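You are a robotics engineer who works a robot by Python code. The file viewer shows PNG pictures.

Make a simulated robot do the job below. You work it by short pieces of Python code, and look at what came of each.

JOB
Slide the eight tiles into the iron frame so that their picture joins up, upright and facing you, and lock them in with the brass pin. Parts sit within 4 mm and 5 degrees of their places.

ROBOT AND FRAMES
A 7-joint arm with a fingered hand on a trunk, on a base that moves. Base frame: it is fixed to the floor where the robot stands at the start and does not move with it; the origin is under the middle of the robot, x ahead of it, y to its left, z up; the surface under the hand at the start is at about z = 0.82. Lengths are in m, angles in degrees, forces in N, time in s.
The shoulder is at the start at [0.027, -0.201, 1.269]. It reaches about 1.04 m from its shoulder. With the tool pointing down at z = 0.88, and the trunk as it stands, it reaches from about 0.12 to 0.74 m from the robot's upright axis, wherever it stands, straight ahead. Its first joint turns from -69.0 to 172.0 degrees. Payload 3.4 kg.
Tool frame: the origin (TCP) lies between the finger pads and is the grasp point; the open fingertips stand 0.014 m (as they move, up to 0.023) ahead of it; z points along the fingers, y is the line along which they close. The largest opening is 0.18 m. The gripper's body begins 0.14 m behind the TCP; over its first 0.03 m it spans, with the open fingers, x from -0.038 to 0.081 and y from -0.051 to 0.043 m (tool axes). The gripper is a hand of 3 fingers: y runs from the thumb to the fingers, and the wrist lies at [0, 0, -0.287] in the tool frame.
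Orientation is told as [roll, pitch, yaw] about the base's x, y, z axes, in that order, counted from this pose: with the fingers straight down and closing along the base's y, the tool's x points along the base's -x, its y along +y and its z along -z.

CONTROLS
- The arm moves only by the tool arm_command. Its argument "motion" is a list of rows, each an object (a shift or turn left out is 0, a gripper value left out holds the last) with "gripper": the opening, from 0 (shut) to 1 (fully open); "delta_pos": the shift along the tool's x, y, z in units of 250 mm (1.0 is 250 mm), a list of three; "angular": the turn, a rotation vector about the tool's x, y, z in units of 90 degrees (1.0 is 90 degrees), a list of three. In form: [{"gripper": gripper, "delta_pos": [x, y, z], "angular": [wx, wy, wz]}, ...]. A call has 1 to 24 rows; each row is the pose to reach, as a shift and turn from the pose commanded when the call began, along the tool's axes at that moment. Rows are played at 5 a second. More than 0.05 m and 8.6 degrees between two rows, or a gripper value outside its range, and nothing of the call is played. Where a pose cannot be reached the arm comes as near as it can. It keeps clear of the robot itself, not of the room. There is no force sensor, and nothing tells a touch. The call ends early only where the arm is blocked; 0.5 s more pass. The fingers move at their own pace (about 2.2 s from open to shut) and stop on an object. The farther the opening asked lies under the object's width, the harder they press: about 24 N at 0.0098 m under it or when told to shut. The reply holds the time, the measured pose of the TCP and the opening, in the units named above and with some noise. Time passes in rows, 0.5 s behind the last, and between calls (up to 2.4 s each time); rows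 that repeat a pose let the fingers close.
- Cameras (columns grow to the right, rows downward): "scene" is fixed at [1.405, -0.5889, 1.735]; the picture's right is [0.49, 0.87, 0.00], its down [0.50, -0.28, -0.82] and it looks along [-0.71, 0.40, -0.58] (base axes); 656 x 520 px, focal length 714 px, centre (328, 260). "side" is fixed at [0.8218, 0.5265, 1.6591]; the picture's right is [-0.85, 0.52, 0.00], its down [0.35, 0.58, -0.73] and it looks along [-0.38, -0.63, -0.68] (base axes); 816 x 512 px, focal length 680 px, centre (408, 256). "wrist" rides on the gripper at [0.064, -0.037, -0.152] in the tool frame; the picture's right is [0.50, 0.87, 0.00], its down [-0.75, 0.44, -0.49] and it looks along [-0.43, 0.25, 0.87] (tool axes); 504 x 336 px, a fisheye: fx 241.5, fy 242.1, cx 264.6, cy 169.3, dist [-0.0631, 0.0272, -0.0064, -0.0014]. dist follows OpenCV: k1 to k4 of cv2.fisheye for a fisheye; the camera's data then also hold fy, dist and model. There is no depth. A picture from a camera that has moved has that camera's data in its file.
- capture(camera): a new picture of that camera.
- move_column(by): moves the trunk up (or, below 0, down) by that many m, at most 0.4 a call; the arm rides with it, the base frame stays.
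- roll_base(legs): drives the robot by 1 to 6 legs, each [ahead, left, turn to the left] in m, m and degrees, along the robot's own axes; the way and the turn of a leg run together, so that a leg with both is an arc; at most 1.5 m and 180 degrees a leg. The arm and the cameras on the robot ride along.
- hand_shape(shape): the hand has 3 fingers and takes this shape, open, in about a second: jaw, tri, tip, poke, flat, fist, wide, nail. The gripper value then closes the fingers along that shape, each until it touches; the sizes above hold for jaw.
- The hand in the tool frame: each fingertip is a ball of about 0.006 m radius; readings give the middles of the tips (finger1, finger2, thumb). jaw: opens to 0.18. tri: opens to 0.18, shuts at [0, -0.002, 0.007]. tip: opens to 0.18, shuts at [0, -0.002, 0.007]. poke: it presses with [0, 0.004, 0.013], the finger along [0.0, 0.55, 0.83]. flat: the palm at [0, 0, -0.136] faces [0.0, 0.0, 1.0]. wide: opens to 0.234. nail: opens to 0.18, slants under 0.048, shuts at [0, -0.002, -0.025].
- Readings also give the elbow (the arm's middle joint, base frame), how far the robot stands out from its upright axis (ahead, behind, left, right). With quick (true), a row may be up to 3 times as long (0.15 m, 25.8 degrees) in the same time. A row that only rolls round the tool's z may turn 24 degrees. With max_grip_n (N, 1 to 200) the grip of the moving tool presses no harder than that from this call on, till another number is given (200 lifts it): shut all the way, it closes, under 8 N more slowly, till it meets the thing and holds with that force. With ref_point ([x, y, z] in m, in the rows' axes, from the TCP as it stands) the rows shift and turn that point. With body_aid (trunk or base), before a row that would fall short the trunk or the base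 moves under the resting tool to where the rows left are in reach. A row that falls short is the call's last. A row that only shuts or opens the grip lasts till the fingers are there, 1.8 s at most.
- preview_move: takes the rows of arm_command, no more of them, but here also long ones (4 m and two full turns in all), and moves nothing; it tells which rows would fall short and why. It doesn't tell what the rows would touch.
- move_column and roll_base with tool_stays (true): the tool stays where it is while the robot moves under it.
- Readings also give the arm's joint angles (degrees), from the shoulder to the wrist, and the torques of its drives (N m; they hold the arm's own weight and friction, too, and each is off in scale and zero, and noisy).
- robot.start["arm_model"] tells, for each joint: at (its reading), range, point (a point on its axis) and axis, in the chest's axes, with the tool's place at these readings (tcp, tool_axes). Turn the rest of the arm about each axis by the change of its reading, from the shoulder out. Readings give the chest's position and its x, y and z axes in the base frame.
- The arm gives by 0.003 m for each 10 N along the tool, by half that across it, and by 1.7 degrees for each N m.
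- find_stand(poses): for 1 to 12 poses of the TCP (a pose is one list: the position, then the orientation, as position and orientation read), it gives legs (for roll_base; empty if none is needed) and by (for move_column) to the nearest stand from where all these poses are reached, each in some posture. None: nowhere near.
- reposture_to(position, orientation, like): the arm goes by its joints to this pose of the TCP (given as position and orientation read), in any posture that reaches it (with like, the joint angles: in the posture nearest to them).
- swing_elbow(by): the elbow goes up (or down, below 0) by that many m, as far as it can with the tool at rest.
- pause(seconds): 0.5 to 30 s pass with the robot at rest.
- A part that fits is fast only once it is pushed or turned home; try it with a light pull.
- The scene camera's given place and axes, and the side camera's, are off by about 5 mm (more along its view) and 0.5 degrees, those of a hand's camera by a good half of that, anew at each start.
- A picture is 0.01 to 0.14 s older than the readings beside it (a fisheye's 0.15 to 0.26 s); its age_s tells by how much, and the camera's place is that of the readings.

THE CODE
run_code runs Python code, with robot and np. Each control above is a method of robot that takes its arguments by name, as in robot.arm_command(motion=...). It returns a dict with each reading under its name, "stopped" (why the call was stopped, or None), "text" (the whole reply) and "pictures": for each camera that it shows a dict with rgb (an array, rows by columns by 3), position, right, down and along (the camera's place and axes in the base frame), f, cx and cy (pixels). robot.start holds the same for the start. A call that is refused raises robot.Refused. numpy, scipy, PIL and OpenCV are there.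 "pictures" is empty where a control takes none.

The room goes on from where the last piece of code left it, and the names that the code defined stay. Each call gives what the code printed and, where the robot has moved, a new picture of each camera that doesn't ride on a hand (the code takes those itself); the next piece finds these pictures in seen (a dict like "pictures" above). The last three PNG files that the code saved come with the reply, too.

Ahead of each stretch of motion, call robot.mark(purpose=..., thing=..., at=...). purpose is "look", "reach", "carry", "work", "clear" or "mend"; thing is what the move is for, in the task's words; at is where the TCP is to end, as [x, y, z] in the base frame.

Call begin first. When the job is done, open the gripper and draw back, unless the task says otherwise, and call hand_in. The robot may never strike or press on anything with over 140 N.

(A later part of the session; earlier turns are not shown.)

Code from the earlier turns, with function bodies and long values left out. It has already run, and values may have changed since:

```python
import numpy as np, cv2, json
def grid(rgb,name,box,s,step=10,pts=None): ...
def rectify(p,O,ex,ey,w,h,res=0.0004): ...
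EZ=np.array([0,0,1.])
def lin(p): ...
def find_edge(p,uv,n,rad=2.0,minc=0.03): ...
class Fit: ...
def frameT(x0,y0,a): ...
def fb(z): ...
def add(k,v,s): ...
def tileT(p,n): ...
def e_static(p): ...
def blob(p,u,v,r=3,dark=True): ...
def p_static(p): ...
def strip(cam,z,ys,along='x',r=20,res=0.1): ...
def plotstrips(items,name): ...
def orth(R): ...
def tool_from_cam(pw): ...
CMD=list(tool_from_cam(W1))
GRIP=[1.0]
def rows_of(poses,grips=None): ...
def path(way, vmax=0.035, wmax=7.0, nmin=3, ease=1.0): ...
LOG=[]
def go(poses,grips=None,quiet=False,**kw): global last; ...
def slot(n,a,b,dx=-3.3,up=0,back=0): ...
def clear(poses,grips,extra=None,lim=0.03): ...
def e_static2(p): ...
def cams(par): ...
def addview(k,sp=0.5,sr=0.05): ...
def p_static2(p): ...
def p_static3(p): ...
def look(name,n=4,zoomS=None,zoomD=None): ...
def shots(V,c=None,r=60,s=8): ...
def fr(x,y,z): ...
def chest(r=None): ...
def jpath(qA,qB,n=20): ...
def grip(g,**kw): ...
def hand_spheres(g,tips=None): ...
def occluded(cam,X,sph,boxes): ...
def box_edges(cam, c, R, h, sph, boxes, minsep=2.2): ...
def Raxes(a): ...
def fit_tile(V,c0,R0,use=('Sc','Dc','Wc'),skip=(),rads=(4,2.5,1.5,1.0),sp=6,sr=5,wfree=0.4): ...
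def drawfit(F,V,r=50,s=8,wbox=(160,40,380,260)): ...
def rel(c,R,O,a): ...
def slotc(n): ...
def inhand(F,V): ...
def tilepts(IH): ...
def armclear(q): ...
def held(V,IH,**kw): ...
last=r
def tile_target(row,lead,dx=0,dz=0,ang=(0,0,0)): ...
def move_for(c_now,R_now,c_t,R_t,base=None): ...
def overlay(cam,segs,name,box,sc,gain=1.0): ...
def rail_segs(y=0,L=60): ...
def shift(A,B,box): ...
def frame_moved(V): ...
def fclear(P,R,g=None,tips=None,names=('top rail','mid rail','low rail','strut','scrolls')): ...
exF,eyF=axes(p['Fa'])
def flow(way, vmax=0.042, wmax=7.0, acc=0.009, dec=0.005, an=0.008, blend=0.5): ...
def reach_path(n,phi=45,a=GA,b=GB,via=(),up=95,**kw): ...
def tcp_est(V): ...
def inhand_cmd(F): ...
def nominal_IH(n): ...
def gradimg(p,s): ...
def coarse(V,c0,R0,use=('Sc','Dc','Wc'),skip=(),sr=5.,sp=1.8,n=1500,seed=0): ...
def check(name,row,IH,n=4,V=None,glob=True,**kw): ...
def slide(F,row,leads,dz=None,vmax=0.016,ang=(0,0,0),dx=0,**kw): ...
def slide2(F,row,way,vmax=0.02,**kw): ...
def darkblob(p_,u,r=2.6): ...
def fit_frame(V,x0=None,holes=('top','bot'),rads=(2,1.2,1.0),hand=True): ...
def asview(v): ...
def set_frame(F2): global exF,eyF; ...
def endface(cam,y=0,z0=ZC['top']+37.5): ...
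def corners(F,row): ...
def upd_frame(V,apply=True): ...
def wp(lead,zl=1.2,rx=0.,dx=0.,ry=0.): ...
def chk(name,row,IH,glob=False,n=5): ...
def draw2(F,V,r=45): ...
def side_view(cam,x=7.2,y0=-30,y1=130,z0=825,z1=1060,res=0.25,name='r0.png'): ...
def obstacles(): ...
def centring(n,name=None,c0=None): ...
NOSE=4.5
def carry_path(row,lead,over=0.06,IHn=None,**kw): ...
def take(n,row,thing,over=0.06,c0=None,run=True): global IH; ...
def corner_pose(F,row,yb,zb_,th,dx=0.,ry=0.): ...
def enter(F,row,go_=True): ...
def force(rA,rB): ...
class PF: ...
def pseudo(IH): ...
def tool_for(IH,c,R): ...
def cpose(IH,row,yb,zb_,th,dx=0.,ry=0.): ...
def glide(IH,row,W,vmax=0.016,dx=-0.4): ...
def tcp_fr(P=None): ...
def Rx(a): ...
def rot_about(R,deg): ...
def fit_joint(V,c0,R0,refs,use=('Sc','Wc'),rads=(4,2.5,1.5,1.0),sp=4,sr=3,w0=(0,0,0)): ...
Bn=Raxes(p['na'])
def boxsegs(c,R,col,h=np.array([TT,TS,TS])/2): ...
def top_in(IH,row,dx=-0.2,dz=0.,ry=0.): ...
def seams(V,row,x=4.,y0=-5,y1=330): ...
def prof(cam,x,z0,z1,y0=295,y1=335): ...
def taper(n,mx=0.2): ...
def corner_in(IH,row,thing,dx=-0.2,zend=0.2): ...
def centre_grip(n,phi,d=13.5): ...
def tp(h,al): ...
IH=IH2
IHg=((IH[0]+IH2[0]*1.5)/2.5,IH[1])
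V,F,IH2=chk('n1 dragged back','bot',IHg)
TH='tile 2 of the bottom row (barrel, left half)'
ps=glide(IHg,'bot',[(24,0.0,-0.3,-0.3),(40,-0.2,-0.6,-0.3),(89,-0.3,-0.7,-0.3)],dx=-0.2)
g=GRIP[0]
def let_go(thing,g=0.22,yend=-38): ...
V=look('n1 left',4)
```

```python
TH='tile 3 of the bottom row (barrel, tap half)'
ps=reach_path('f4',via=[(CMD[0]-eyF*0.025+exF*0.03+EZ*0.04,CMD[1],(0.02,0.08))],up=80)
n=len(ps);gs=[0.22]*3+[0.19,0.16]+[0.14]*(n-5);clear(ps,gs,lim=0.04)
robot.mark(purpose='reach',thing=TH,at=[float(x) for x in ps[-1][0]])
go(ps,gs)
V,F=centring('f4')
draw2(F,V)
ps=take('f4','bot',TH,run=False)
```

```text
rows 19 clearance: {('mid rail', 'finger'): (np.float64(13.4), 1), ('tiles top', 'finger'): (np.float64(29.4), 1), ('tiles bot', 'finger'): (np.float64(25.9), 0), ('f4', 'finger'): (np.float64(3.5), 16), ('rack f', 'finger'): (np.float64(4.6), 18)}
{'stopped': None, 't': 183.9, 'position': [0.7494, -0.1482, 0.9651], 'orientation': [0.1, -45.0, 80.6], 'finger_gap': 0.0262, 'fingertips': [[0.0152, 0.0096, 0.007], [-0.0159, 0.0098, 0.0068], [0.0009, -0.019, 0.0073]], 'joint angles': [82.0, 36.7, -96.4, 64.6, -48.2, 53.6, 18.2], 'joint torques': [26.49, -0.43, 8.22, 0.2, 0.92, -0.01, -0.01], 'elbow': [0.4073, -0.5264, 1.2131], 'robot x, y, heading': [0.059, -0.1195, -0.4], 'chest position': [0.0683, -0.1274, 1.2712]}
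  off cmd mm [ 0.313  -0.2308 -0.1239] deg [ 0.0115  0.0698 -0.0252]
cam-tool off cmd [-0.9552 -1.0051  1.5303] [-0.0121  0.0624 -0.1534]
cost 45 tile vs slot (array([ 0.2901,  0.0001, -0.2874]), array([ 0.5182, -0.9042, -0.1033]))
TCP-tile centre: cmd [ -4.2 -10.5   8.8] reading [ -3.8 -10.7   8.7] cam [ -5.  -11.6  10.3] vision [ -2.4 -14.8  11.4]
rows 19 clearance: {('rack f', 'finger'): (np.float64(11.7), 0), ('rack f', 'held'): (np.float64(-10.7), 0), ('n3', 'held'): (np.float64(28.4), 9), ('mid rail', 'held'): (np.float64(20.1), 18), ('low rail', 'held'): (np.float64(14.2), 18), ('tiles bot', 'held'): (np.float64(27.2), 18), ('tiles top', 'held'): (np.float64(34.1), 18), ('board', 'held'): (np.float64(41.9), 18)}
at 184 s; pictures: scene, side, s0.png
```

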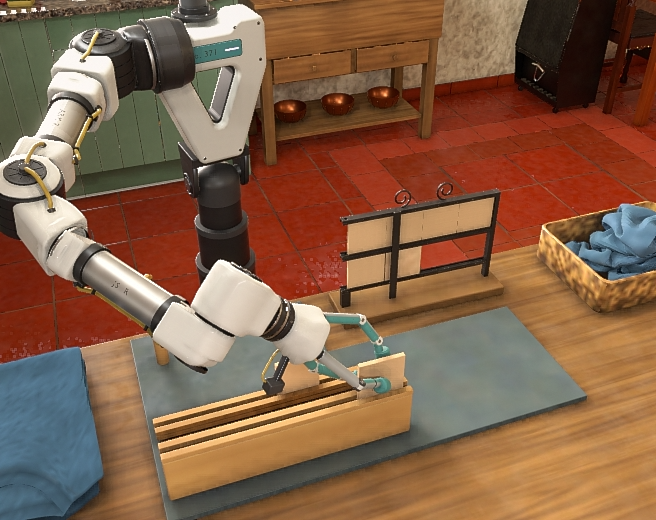

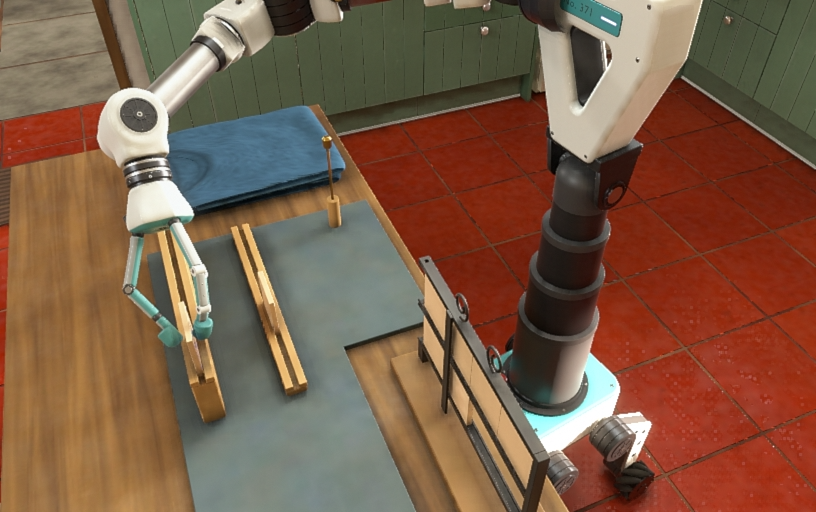

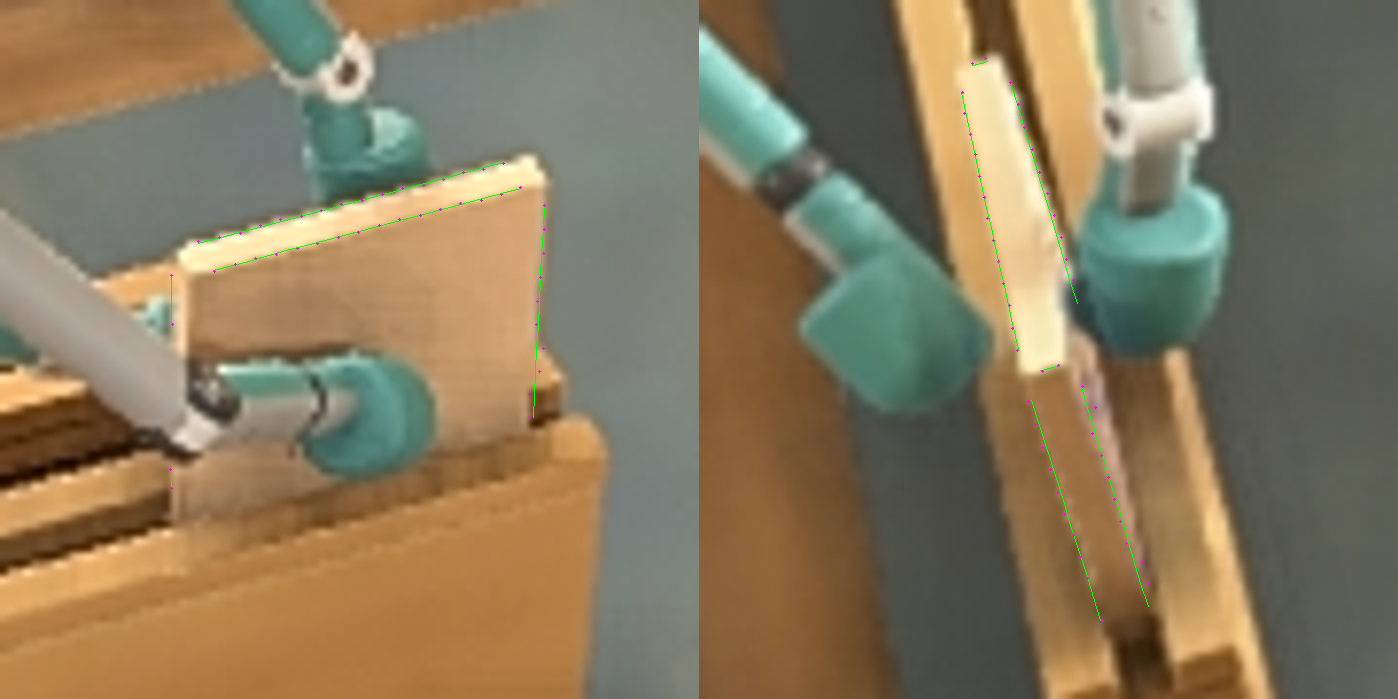

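```python
take('f4','bot',TH)
V,F,IH2=chk('f4 at mouth','bot',IH,glob=True)
draw2(F,V)
```

```text
rows 19 clearance: {('rack f', 'finger'): (np.float64(11.7), 0), ('rack f', 'held'): (np.float64(-10.7), 0), ('n3', 'held'): (np.float64(28.4), 9), ('mid rail', 'held'): (np.float64(20.1), 18), ('low rail', 'held'): (np.float64(14.2), 18), ('tiles bot', 'held'): (np.float64(27.2), 18), ('tiles top', 'held'): (np.float64(34.1), 18), ('board', 'held'): (np.float64(41.9), 18)}
{'stopped': None, 't': 189.4, 'position': [0.4338, -0.0947, 0.9266], 'orientation': [0.6, -49.4, 79.1], 'finger_gap': 0.0107, 'fingertips': [[0.0035, 0.0044, 0.0058], [-0.002, 0.0039, 0.006], [-0.0004, -0.0099, 0.0045]], 'joint angles': [84.0, 57.9, -111.5, 124.1, -90.7, 22.0, 66.4], 'joint torques': [15.9, -0.51, 7.3, 3.01, 0.74, -0.49, 0.05], 'elbow': [0.3104, -0.633, 1.2254], 'robot x, y, heading': [0.059, -0.1195, -0.4], 'chest position': [0.0673, -0.1278, 1.2697]}
  off cmd mm [-1.8269  1.0736 -0.2   ] deg [-0.0251  0.4019  0.2765]
cam-tool off cmd [-2.4858  0.9972  0.2903] [-0.0383  0.363   0.2202]
frame moved x,y [0.01 0.05] yaw -0.0 cost 61.4 | from start [2.3 5.3 0.2]
coarse [-59.1, -59.1, -59.1, -59.0, -58.9, -58.8, -58.8, -58.8]
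cost 16.0 sd [0.11, 0.16, 0.18, 0.24, 0.16, 0.19] tile x,lead,z [ -2.54 -18.37  -0.15] ang [ 2.6  -1.21  0.06] | in hand [-1.6 -1.4 11.5] slip [-2.5 -1.3  1.5] [-1.9  -1.21  0.11]
lead bottom [ -1.81 -16.71   1.6 ]
lead top [ -3.39 -20.11   1.5 ]
at 189 s; pictures: scene, side, s0.png
```

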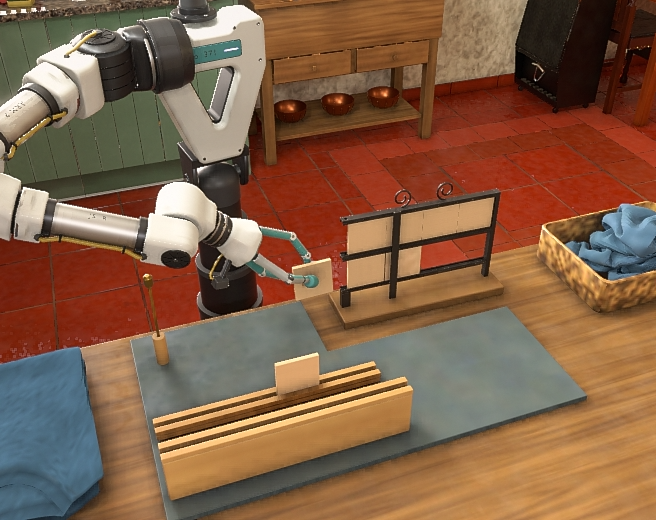

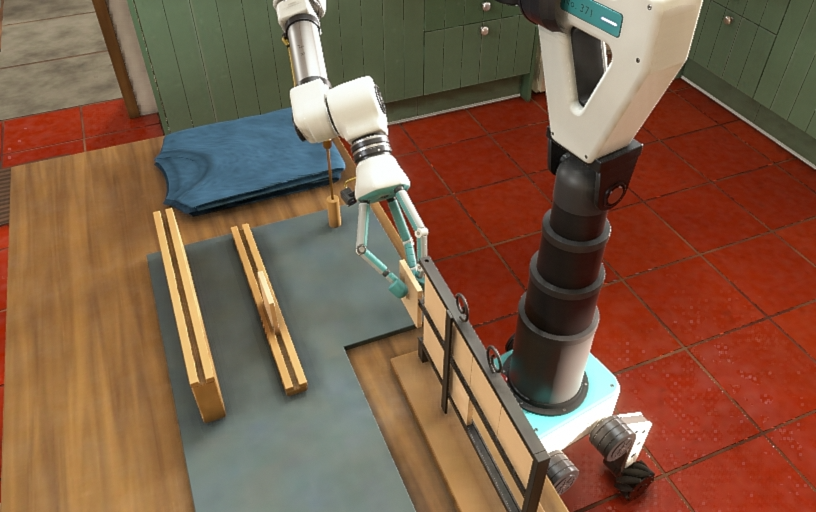

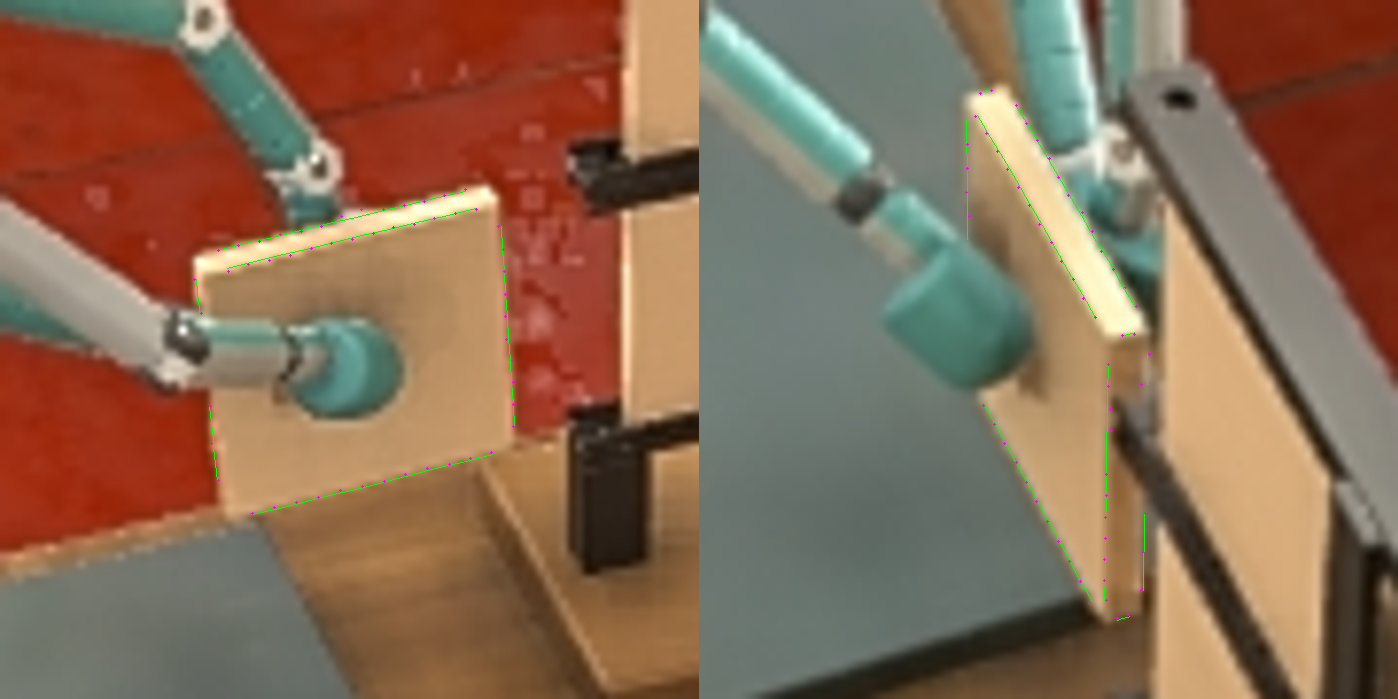

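```python
IH=IH2;IH0=IH2
corner_in(IH,'bot',TH,dx=-0.8,zend=-0.2)
V,F,IH2=chk('f4 corner in','bot',IH)
draw2(F,V)
```

```text
{'stopped': None, 't': 191.0, 'position': [0.44, -0.0771, 0.9249], 'orientation': [2.3, -51.6, 77.3], 'finger_gap': 0.0107, 'fingertips': [[0.0035, 0.0044, 0.0058], [-0.002, 0.0039, 0.006], [-0.0004, -0.0099, 0.0045]], 'joint angles': [81.9, 55.7, -110.9, 122.0, -89.0, 19.2, 65.2], 'joint torques': [17.38, -0.18, 7.46, 3.71, 0.75, -0.44, -0.02], 'elbow': [0.3219, -0.624, 1.2184], 'robot x, y, heading': [0.059, -0.1195, -0.4], 'chest position': [0.0674, -0.1276, 1.2697]}
  off cmd mm [-0.9755  0.4839  1.5963] deg [ 0.1587  0.1925 -0.1912]
cam-tool off cmd [0.5928 0.7184 2.3522] [ 0.3008  0.2726 -0.1888]
frame moved x,y [-0.02 -0.09] yaw 0.01 cost 45.8 | from start [2.2 5.2 0.2]
cost 12.5 sd [0.12, 0.16, 0.2, 0.36, 0.17, 0.21] tile x,lead,z [ 0.13  0.94 -2.06] ang [ 5.1  -0.09 -0.35] | in hand [-2.7 -2.3 10.9] slip [0.9 0.3 1.2] [ 0.5  -0.1  -0.35]
lead bottom [0.42 4.13 1.42]
lead top [ 0.29 -2.54  1.12]
at 191 s; pictures: scene, side, s0.png
```

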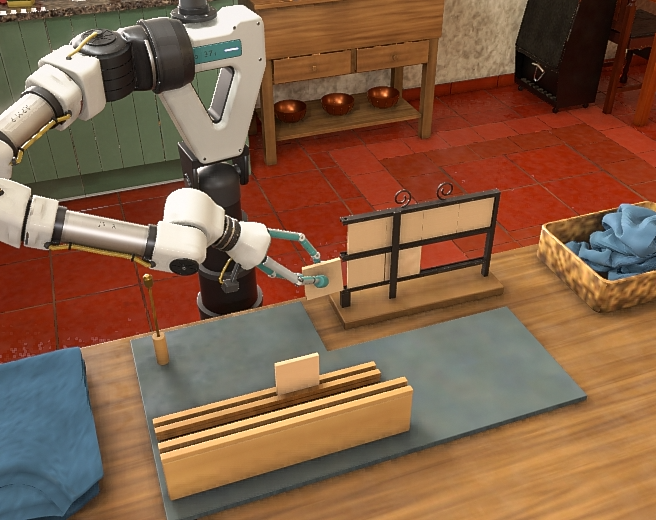

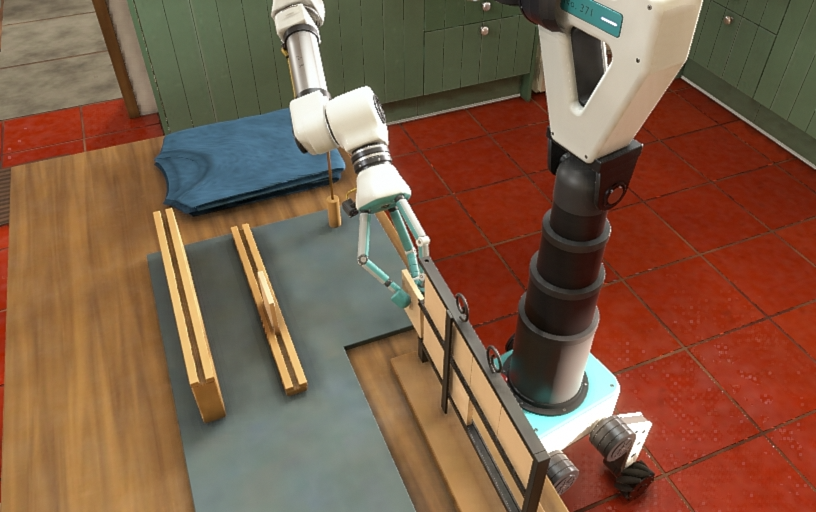

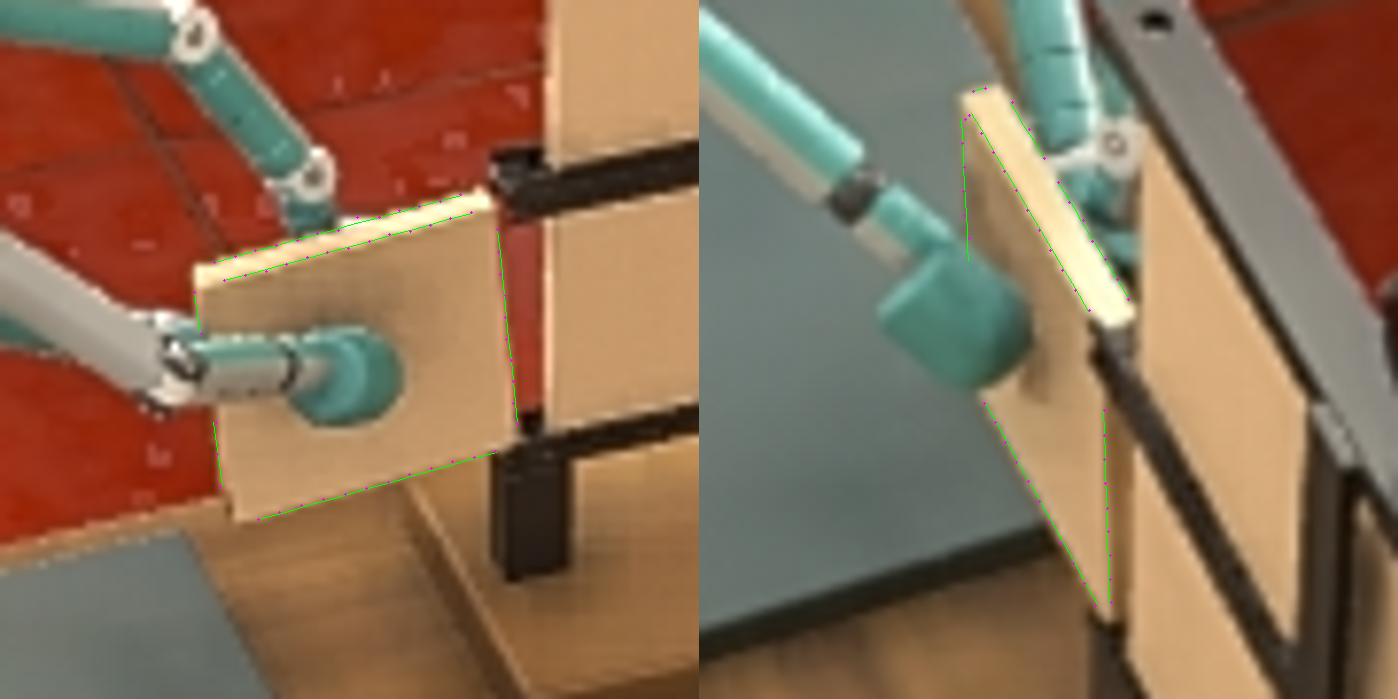

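```python
IH=IH2
W=[(4.0,0.0,4.9),(4.0,-0.9,4.4),(4.2,-1.0,3.7),(5.5,-1.0,3.2),(8,-0.8,3.0),(10.5,-0.6,2.8)]
go([cpose(IH,'bot',y,z,th,dx=-0.1) for y,z,th in W],0.0)
V,F,IH2=chk('f4 both in','bot',IH)
draw2(F,V)
```

```text
{'stopped': None, 't': 193.0, 'position': [0.4427, -0.0701, 0.9256], 'orientation': [2.0, -49.2, 78.0], 'finger_gap': 0.0107, 'fingertips': [[0.0035, 0.0044, 0.0058], [-0.0032, 0.0053, 0.0059], [-0.0004, -0.0099, 0.0045]], 'joint angles': [86.2, 52.5, -112.3, 122.0, -92.0, 21.6, 72.1], 'joint torques': [17.21, -0.1, 7.55, 2.68, 0.82, -0.53, -0.02], 'elbow': [0.34, -0.6109, 1.231], 'robot x, y, heading': [0.059, -0.1195, -0.4], 'chest position': [0.0688, -0.1267, 1.2671]}
  off cmd mm [ 0.4033 -0.3625  2.3013] deg [ 0.0166  0.0072 -0.0786]
cam-tool off cmd [-0.5365 -0.1262  3.0931] [0.066  0.1363 0.0881]
frame moved x,y [0.02 0.09] yaw -0.0 cost 49.8 | from start [2.3 5.3 0.2]
cost 31.6 sd [0.16, 0.22, 0.23, 0.47, 0.19, 0.31] tile x,lead,z [ 0.32  9.38 -2.45] ang [2.23 0.08 1.86] | in hand [-3.2 -2.7 11.4] slip [0.4 0.7 0. ] [-0.57  0.13  1.86]
lead bottom [-0.98 10.8  -0.96]
lead top [-0.82  7.87 -1.01]
at 193 s; pictures: scene, side, s0.png
```

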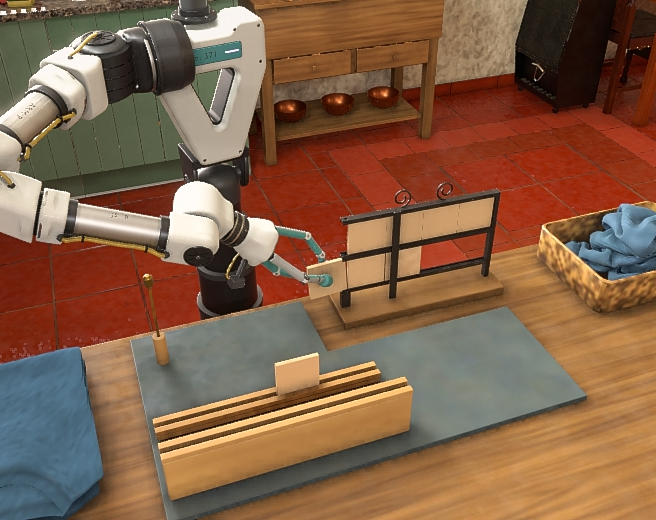

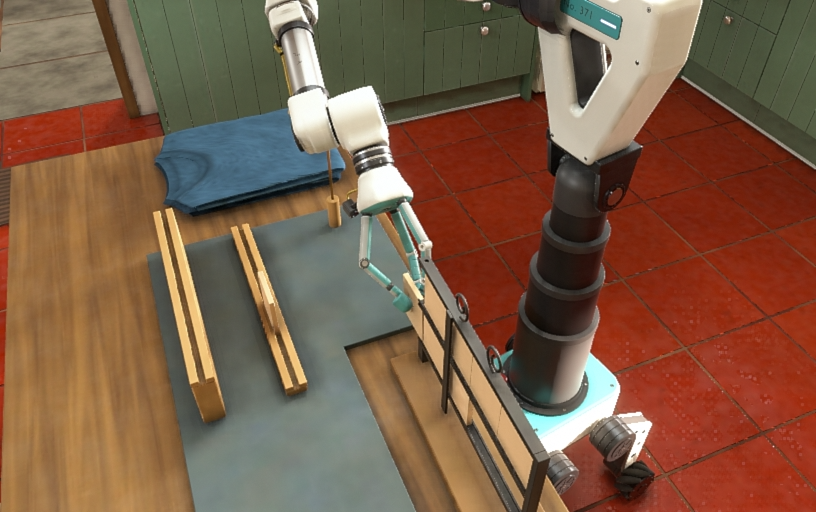

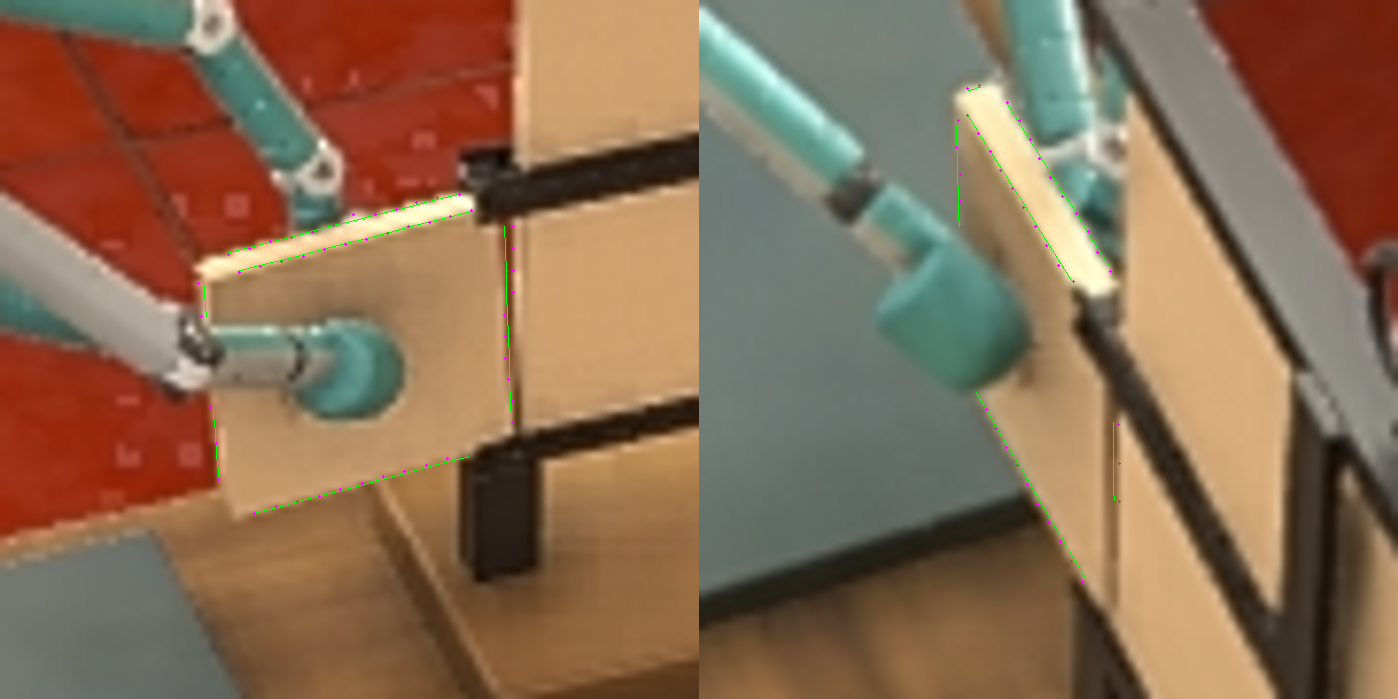

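```python
IHg=(IH[0],IH0[1])
ps=glide(IHg,'bot',[(14,0.1,1.5,-0.2),(22,0.4,0.3,-0.7),(34,0.5,-0.3,-1.3),(46,0.5,-0.3,-1.7),(88,0.5,-0.3,-1.7)],dx=-0.8)
clear(ps,0.0,lim=0.02)
go(ps,0.0)
V=look('f4 in',4);upd_frame(V);side_view(V['Sc'],x=4,y1=340,z0=860,res=0.3)
```

```text
rows 8 clearance: {('mid rail', 'finger'): (np.float64(-0.3), 4), ('tiles bot', 'finger'): (np.float64(-5.6), 7), ('tiles top', 'finger'): (np.float64(7.2), 5), ('low rail', 'finger'): (np.float64(18.2), 4), ('top rail', 'finger'): (np.float64(13.5), 7)}
{'stopped': None, 't': 195.0, 'position': [0.4558, 0.0082, 0.927], 'orientation': [-0.4, -46.7, 79.6], 'finger_gap': 0.0107, 'fingertips': [[0.0034, 0.0048, 0.0053], [-0.003, 0.0047, 0.0055], [-0.0004, -0.0099, 0.0045]], 'joint angles': [85.5, 37.9, -105.3, 118.6, -109.5, 29.6, 97.4], 'joint torques': [19.51, -2.01, 8.67, 3.0, 0.74, -0.61, 0.04], 'elbow': [0.405, -0.5355, 1.2272], 'robot x, y, heading': [0.059, -0.1195, -0.4], 'chest position': [0.0697, -0.1258, 1.2691]}
  off cmd mm [-0.4106 -0.5842  0.1662] deg [0.1358 0.1977 0.1171]
cam-tool off cmd [-0.3311 -0.8684  1.2188] [0.0992 0.1625 0.0574]
frame moved x,y [0.08 0.01] yaw -0.01 cost 20.8 | from start [2.3 5.2 0.2]
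at 195 s; pictures: scene, side, r0.png
```

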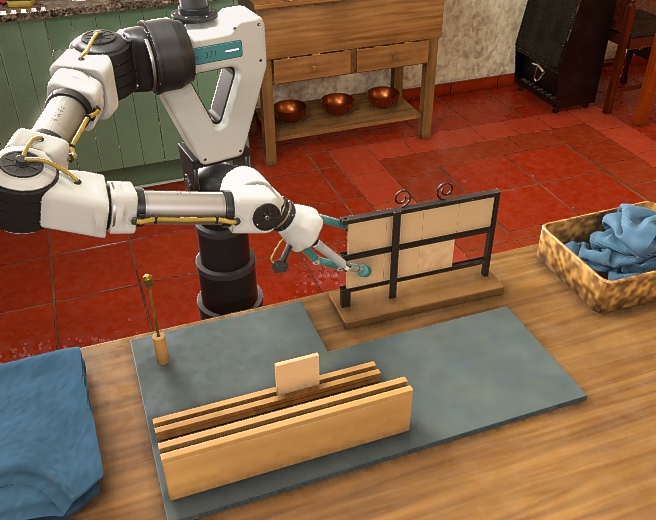

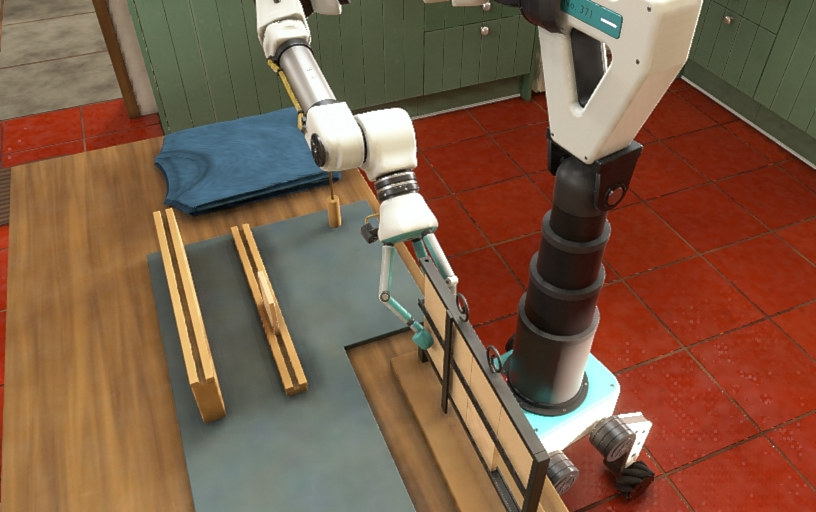

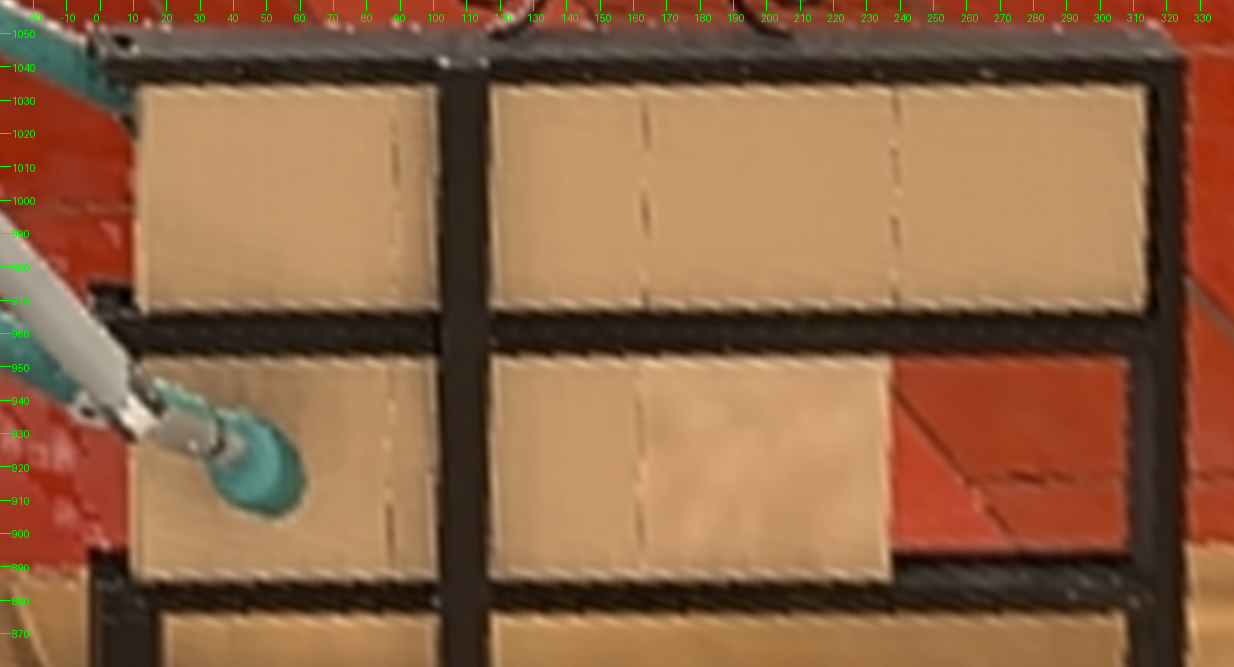

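```python
ok=let_go(TH,g=0.2)
assert ok
V=look('f4 left',3);upd_frame(V);side_view(V['Sc'],x=4,y1=340,z0=860,res=0.3)
im=rectify(V['Sc'],fr(4,-2,935),eyF,-EZ,0.008,0.02,res=0.001).astype(float).mean((0,1));print('colour before the mouth',im)
assert im[1]<120
TH='tile 4 of the bottom row (grapes)'
ps=reach_path('n3',via=[(CMD[0]-eyF*0.025+exF*0.03+EZ*0.03,CMD[1],(0.02,0.08))],up=80)
n=len(ps);gs=[0.2]*3+[0.17]+[0.14]*(n-4);clear(ps,gs,lim=0.06)
robot.mark(purpose='reach',thing=TH,at=[float(x) for x in ps[-1][0]])
go(ps,gs)
V,F=centring('n3')
draw2(F,V)
ps=take('n3','bot',TH,run=False)
```

```text
opened 0.0358 [[0.0203, 0.0118, 0.0067], [-0.0201, 0.013, 0.007], [-0.0007, -0.0233, 0.0071]]
{'stopped': None, 't': 197.9, 'position': [0.4423, -0.0687, 0.9279], 'orientation': [-0.6, -46.8, 79.8], 'finger_gap': 0.0362, 'fingertips': [[0.021, 0.0119, 0.0073], [-0.0213, 0.0122, 0.0066], [-0.0007, -0.0233, 0.0071]], 'joint angles': [88.1, 51.2, -111.5, 123.6, -99.7, 24.9, 81.4], 'joint torques': [17.33, -0.8, 7.14, 2.28, 0.81, -0.3, -0.04], 'elbow': [0.3472, -0.6013, 1.2439], 'robot x, y, heading': [0.059, -0.1195, -0.4], 'chest position': [0.0685, -0.1268, 1.2683]}
  off cmd mm [0.7714 0.0655 1.0662] deg [0.2094 0.0449 0.1718]
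cam-tool off cmd [ 0.6981 -1.4656  2.0838] [0.1619 0.0924 0.1383]
frame moved x,y [0.06 0.13] yaw -0.02 cost 61.4 | from start [2.3 5.4 0.2]
colour before the mouth [160.3875  64.9562  48.4813]
rows 16 clearance: {('top rail', 'finger'): (np.float64(53.6), 0), ('mid rail', 'finger'): (np.float64(9.7), 0), ('low rail', 'finger'): (np.float64(47.6), 0), ('table', 'finger'): (np.float64(27.8), 15), ('tiles top', 'finger'): (np.float64(26.1), 0), ('tiles bot', 'finger'): (np.float64(22.6), 0), ('n3', 'finger'): (np.float64(3.5), 15), ('rack n', 'finger'): (np.float64(4.6), 15), ('rack f', 'finger'): (np.float64(39.8), 15), ('rack f', 'camera'): (np.float64(48.8), 15)}
{'stopped': None, 't': 201.5, 'position': [0.6138, -0.2238, 0.8932], 'orientation': [0.1, -45.2, 80.5], 'finger_gap': 0.0241, 'fingertips': [[0.0155, 0.01, 0.0085], [-0.016, 0.0096, 0.0077], [0.0011, -0.0194, 0.0067]], 'joint angles': [76.9, 57.7, -102.0, 91.2, -50.9, 41.5, 15.4], 'joint torques': [19.3, 1.55, 8.62, 1.17, 0.69, -0.01, -0.01], 'elbow': [0.3065, -0.6314, 1.2046], 'robot x, y, heading': [0.059, -0.1195, -0.4], 'chest position': [0.0695, -0.1264, 1.2684]}
  off cmd mm [-0.8568  0.5684  0.8545] deg [ 0.2088  0.0371 -0.1728]
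cam-tool off cmd [-0.5462  0.7142  1.2974] [ 0.0932  0.0656 -0.231 ]
cost 46 tile vs slot (array([-0.2645, -0.0752, -0.2816]), array([ 0.2505,  0.2634, -0.2773]))
TCP-tile centre: cmd [ -3.6 -10.4   8.8] reading [ -4.6 -10.    9.6] cam [-4.3 -9.8 10.1] vision [ -4.1 -10.9  10.5]
rows 16 clearance: {('rack n', 'finger'): (np.float64(11.7), 0), ('rack n', 'held'): (np.float64(-10.7), 0), ('rack f', 'finger'): (np.float64(42.0), 0), ('table', 'finger'): (np.float64(35.0), 0), ('table', 'held'): (np.float64(12.6), 0), ('pin', 'body'): (np.float64(35.0), 11), ('low rail', 'held'): (np.float64(14.2), 15), ('mid rail', 'held'): (np.float64(20.1), 15), ('tiles bot', 'held'): (np.float64(27.2), 15), ('tiles top', 'held'): (np.float64(34.1), 15), ('board', 'held'): (np.float64(41.9), 15)}
at 202 s; pictures: scene, side, r0.png, s0.png
```

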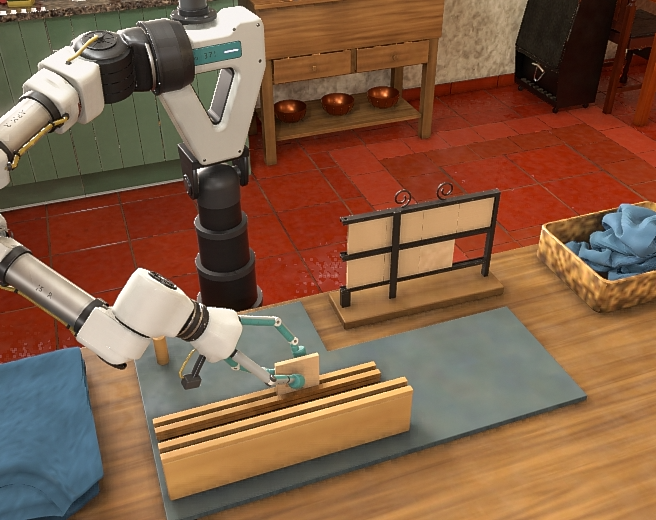

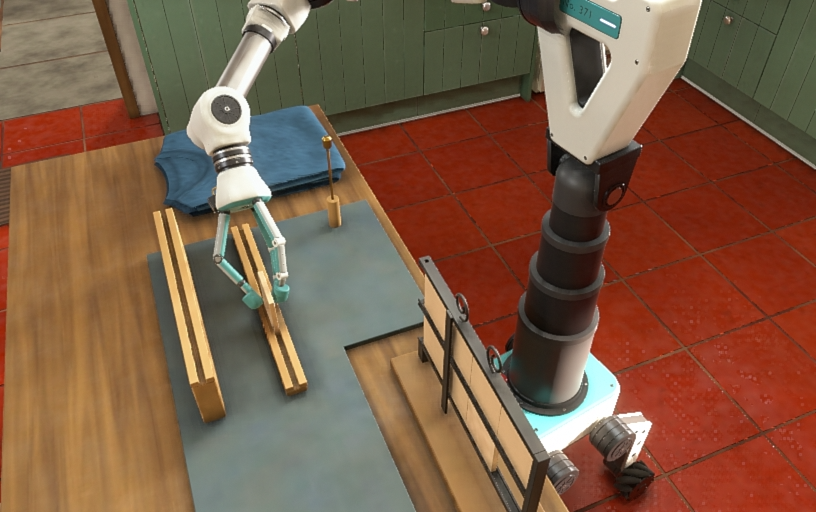

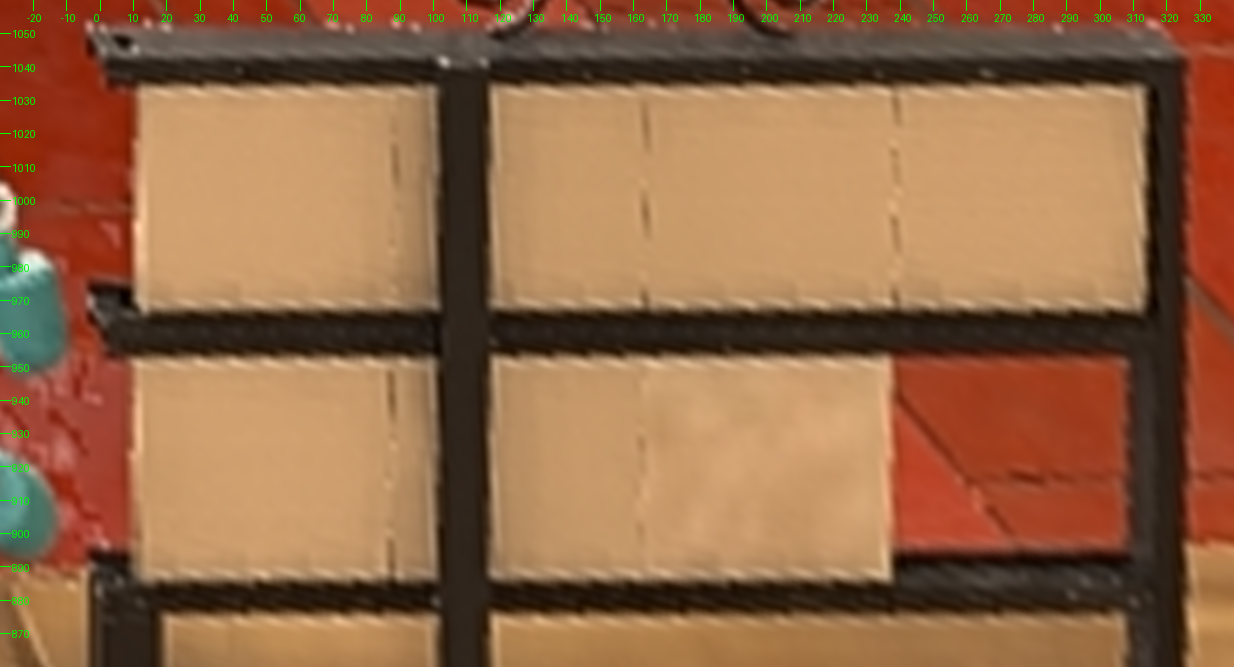

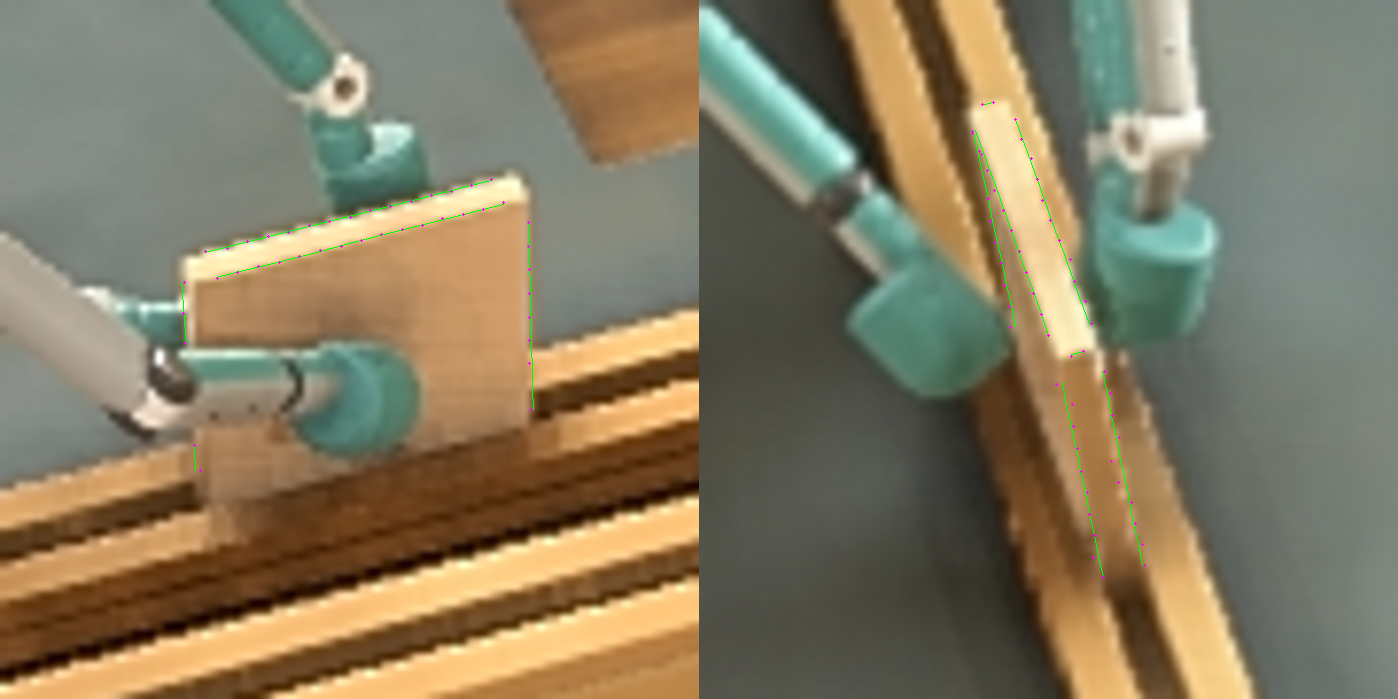

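```python
c0=slotc('n3');IH=(CMD[1].T@(c0-CMD[0]),CMD[1].T@Bn)
c,R=tile_target('bot',-17,dz=-1.5,ang=(NOSE,0,0));Pe,Re=tool_for(IH,c,R)
up=CMD[0]+EZ*0.075;Pp,Rp=tool_for(IH,c-eyF*0.032+exF*0.014+EZ*0.022,R@Rx(-7))
ps=flow([(up,CMD[1],(0.055,0.07)),(Pp,Rp,(0.08,0.03)),(Pe,Re)])
g=GRIP[0];GRIP[0]=0;clear(ps[1:],0.0,extra=tilepts(IH),lim=0.07);GRIP[0]=g
grip(0.0,quiet=True)
robot.mark(purpose='carry',thing=TH,at=[float(x) for x in Pe])
go([tuple(CMD)]*2+ps,0.0)
V,F,IH2=chk('n3 at mouth','bot',IH,glob=True)
draw2(F,V)
```

```text
rows 14 clearance: {('rack n', 'finger'): (np.float64(18.9), 0), ('rack n', 'held'): (np.float64(-3.5), 0), ('rack f', 'finger'): (np.float64(44.2), 0), ('rack f', 'camera'): (np.float64(52.1), 0), ('table', 'finger'): (np.float64(42.2), 0), ('table', 'held'): (np.float64(19.8), 0), ('pin', 'camera'): (np.float64(64.1), 8), ('mid rail', 'held'): (np.float64(20.1), 13), ('low rail', 'held'): (np.float64(14.2), 13), ('tiles top', 'held'): (np.float64(34.1), 13), ('tiles bot', 'held'): (np.float64(27.2), 13), ('board', 'held'): (np.float64(41.9), 13), ('mid rail', 'finger'): (np.float64(45.4), 13), ('pin', 'body'): (np.float64(45.2), 13), ('tiles bot', 'finger'): (np.float64(56.6), 13), ('tiles top', 'finger'): (np.float64(61.9), 13), ('low rail', 'finger'): (np.float64(62.6), 13)}
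{'stopped': None, 't': 206.5, 'position': [0.4361, -0.0962, 0.9268], 'orientation': [0.4, -49.6, 79.1], 'finger_gap': 0.0088, 'fingertips': [[0.0048, 0.0038, 0.0062], [-0.0026, 0.0044, 0.006], [0.0001, -0.01, 0.0063]], 'joint angles': [84.6, 57.9, -112.7, 123.7, -89.7, 21.1, 65.1], 'joint torques': [15.95, 0.14, 7.54, 3.13, 0.81, -0.51, -0.05], 'elbow': [0.3082, -0.6351, 1.2316], 'robot x, y, heading': [0.059, -0.1195, -0.4], 'chest position': [0.0682, -0.1269, 1.2718]}
  off cmd mm [ 0.4731 -0.4264  0.    ] deg [0.1469 0.2362 0.1249]
cam-tool off cmd [ 1.2766 -1.8783  1.0349] [0.0923 0.1954 0.1436]
frame moved x,y [0.01 0.14] yaw -0.01 cost 61.0 | from start [2.3 5.4 0.2]
coarse [-60.9, -60.9, -60.9, -60.9, -60.9, -60.9, -60.8, -60.7]
cost 29.7 sd [0.13, 0.15, 0.18, 0.25, 0.16, 0.22] tile x,lead,z [  0.05 -19.46  -1.52] ang [ 3.67 -3.4   1.39] | in hand [ 0.2 -4.  11.6] slip [-0.  -2.5  0.1] [-0.82 -3.34  1.52]
lead bottom [  1.26 -17.12   0.99]
lead top [ -3.12 -21.97   0.71]
at 207 s; pictures: scene, side, s0.png
```

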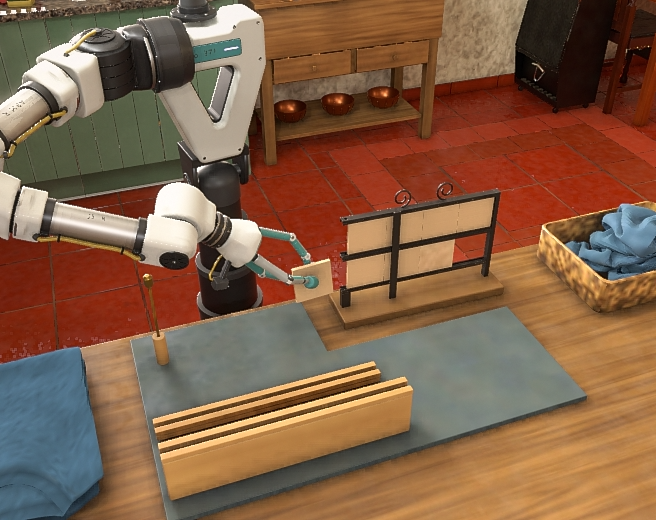

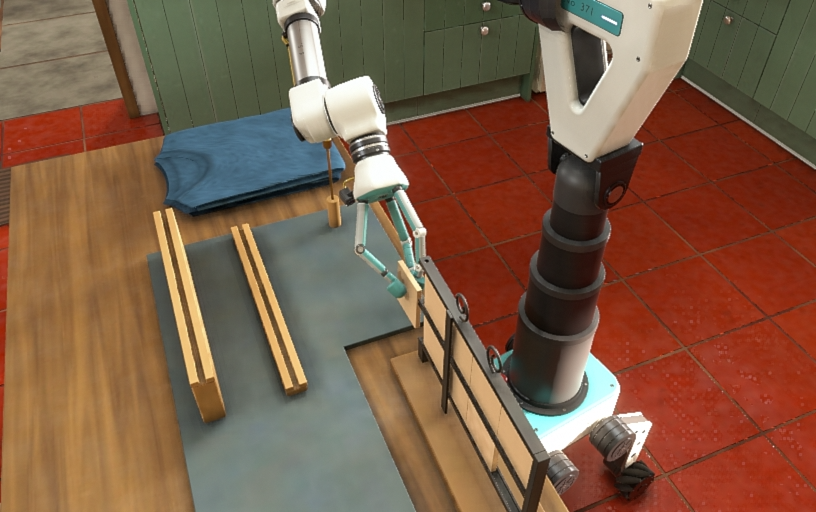

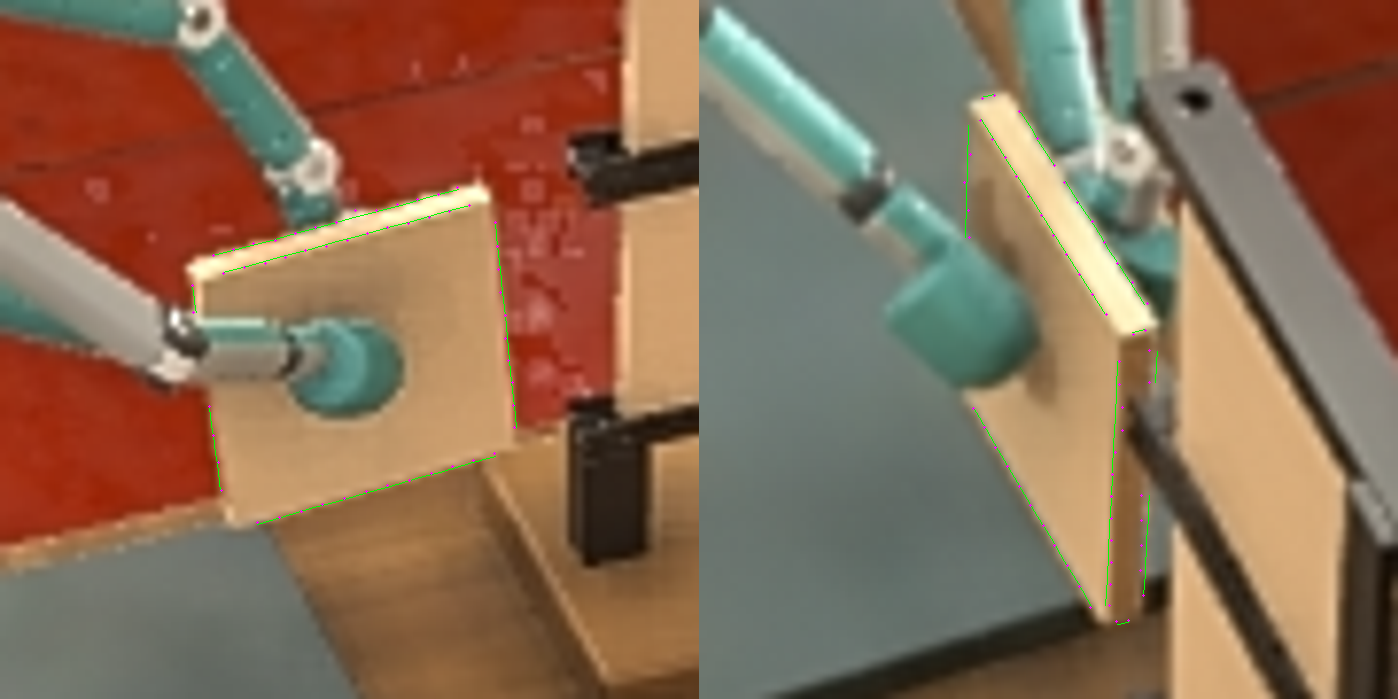

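```python
IH=IH2;IH0=IH2
corner_in(IH,'bot',TH,dx=-0.2,zend=-0.2)
V,F,IH2=chk('n3 corner in','bot',IH)
draw2(F,V)
```

```text
{'stopped': None, 't': 208.1, 'position': [0.4397, -0.0758, 0.9259], 'orientation': [5.7, -50.5, 73.5], 'finger_gap': 0.0088, 'fingertips': [[0.0048, 0.0038, 0.0062], [-0.0026, 0.0044, 0.006], [0.0001, -0.01, 0.0063]], 'joint angles': [83.5, 54.8, -112.1, 121.9, -88.8, 19.8, 68.5], 'joint torques': [17.36, -0.67, 7.69, 3.01, 0.7, -0.43, 0.04], 'elbow': [0.3247, -0.6223, 1.2219], 'robot x, y, heading': [0.059, -0.1195, -0.4], 'chest position': [0.0682, -0.1269, 1.2719]}
  off cmd mm [0.3041 0.1991 0.8161] deg [ 0.2794  0.1078 -0.1679]
cam-tool off cmd [0.0462 1.1469 2.1696] [ 0.3966  0.1485 -0.1489]
frame moved x,y [-0.02 -0.13] yaw 0.01 cost 45.1 | from start [2.2 5.1 0.2]
cost 10.1 sd [0.12, 0.16, 0.2, 0.37, 0.17, 0.21] tile x,lead,z [-1.41  0.77 -3.37] ang [ 4.86 -0.1   0.04] | in hand [ 0.3 -2.7 11.7] slip [-1.2  0.1 -0. ] [ 0.26 -0.09  0.05]
lead bottom [-1.38  3.81 -0.05]
lead top [-1.51 -2.55 -0.32]
at 208 s; pictures: scene, side, s0.png
```

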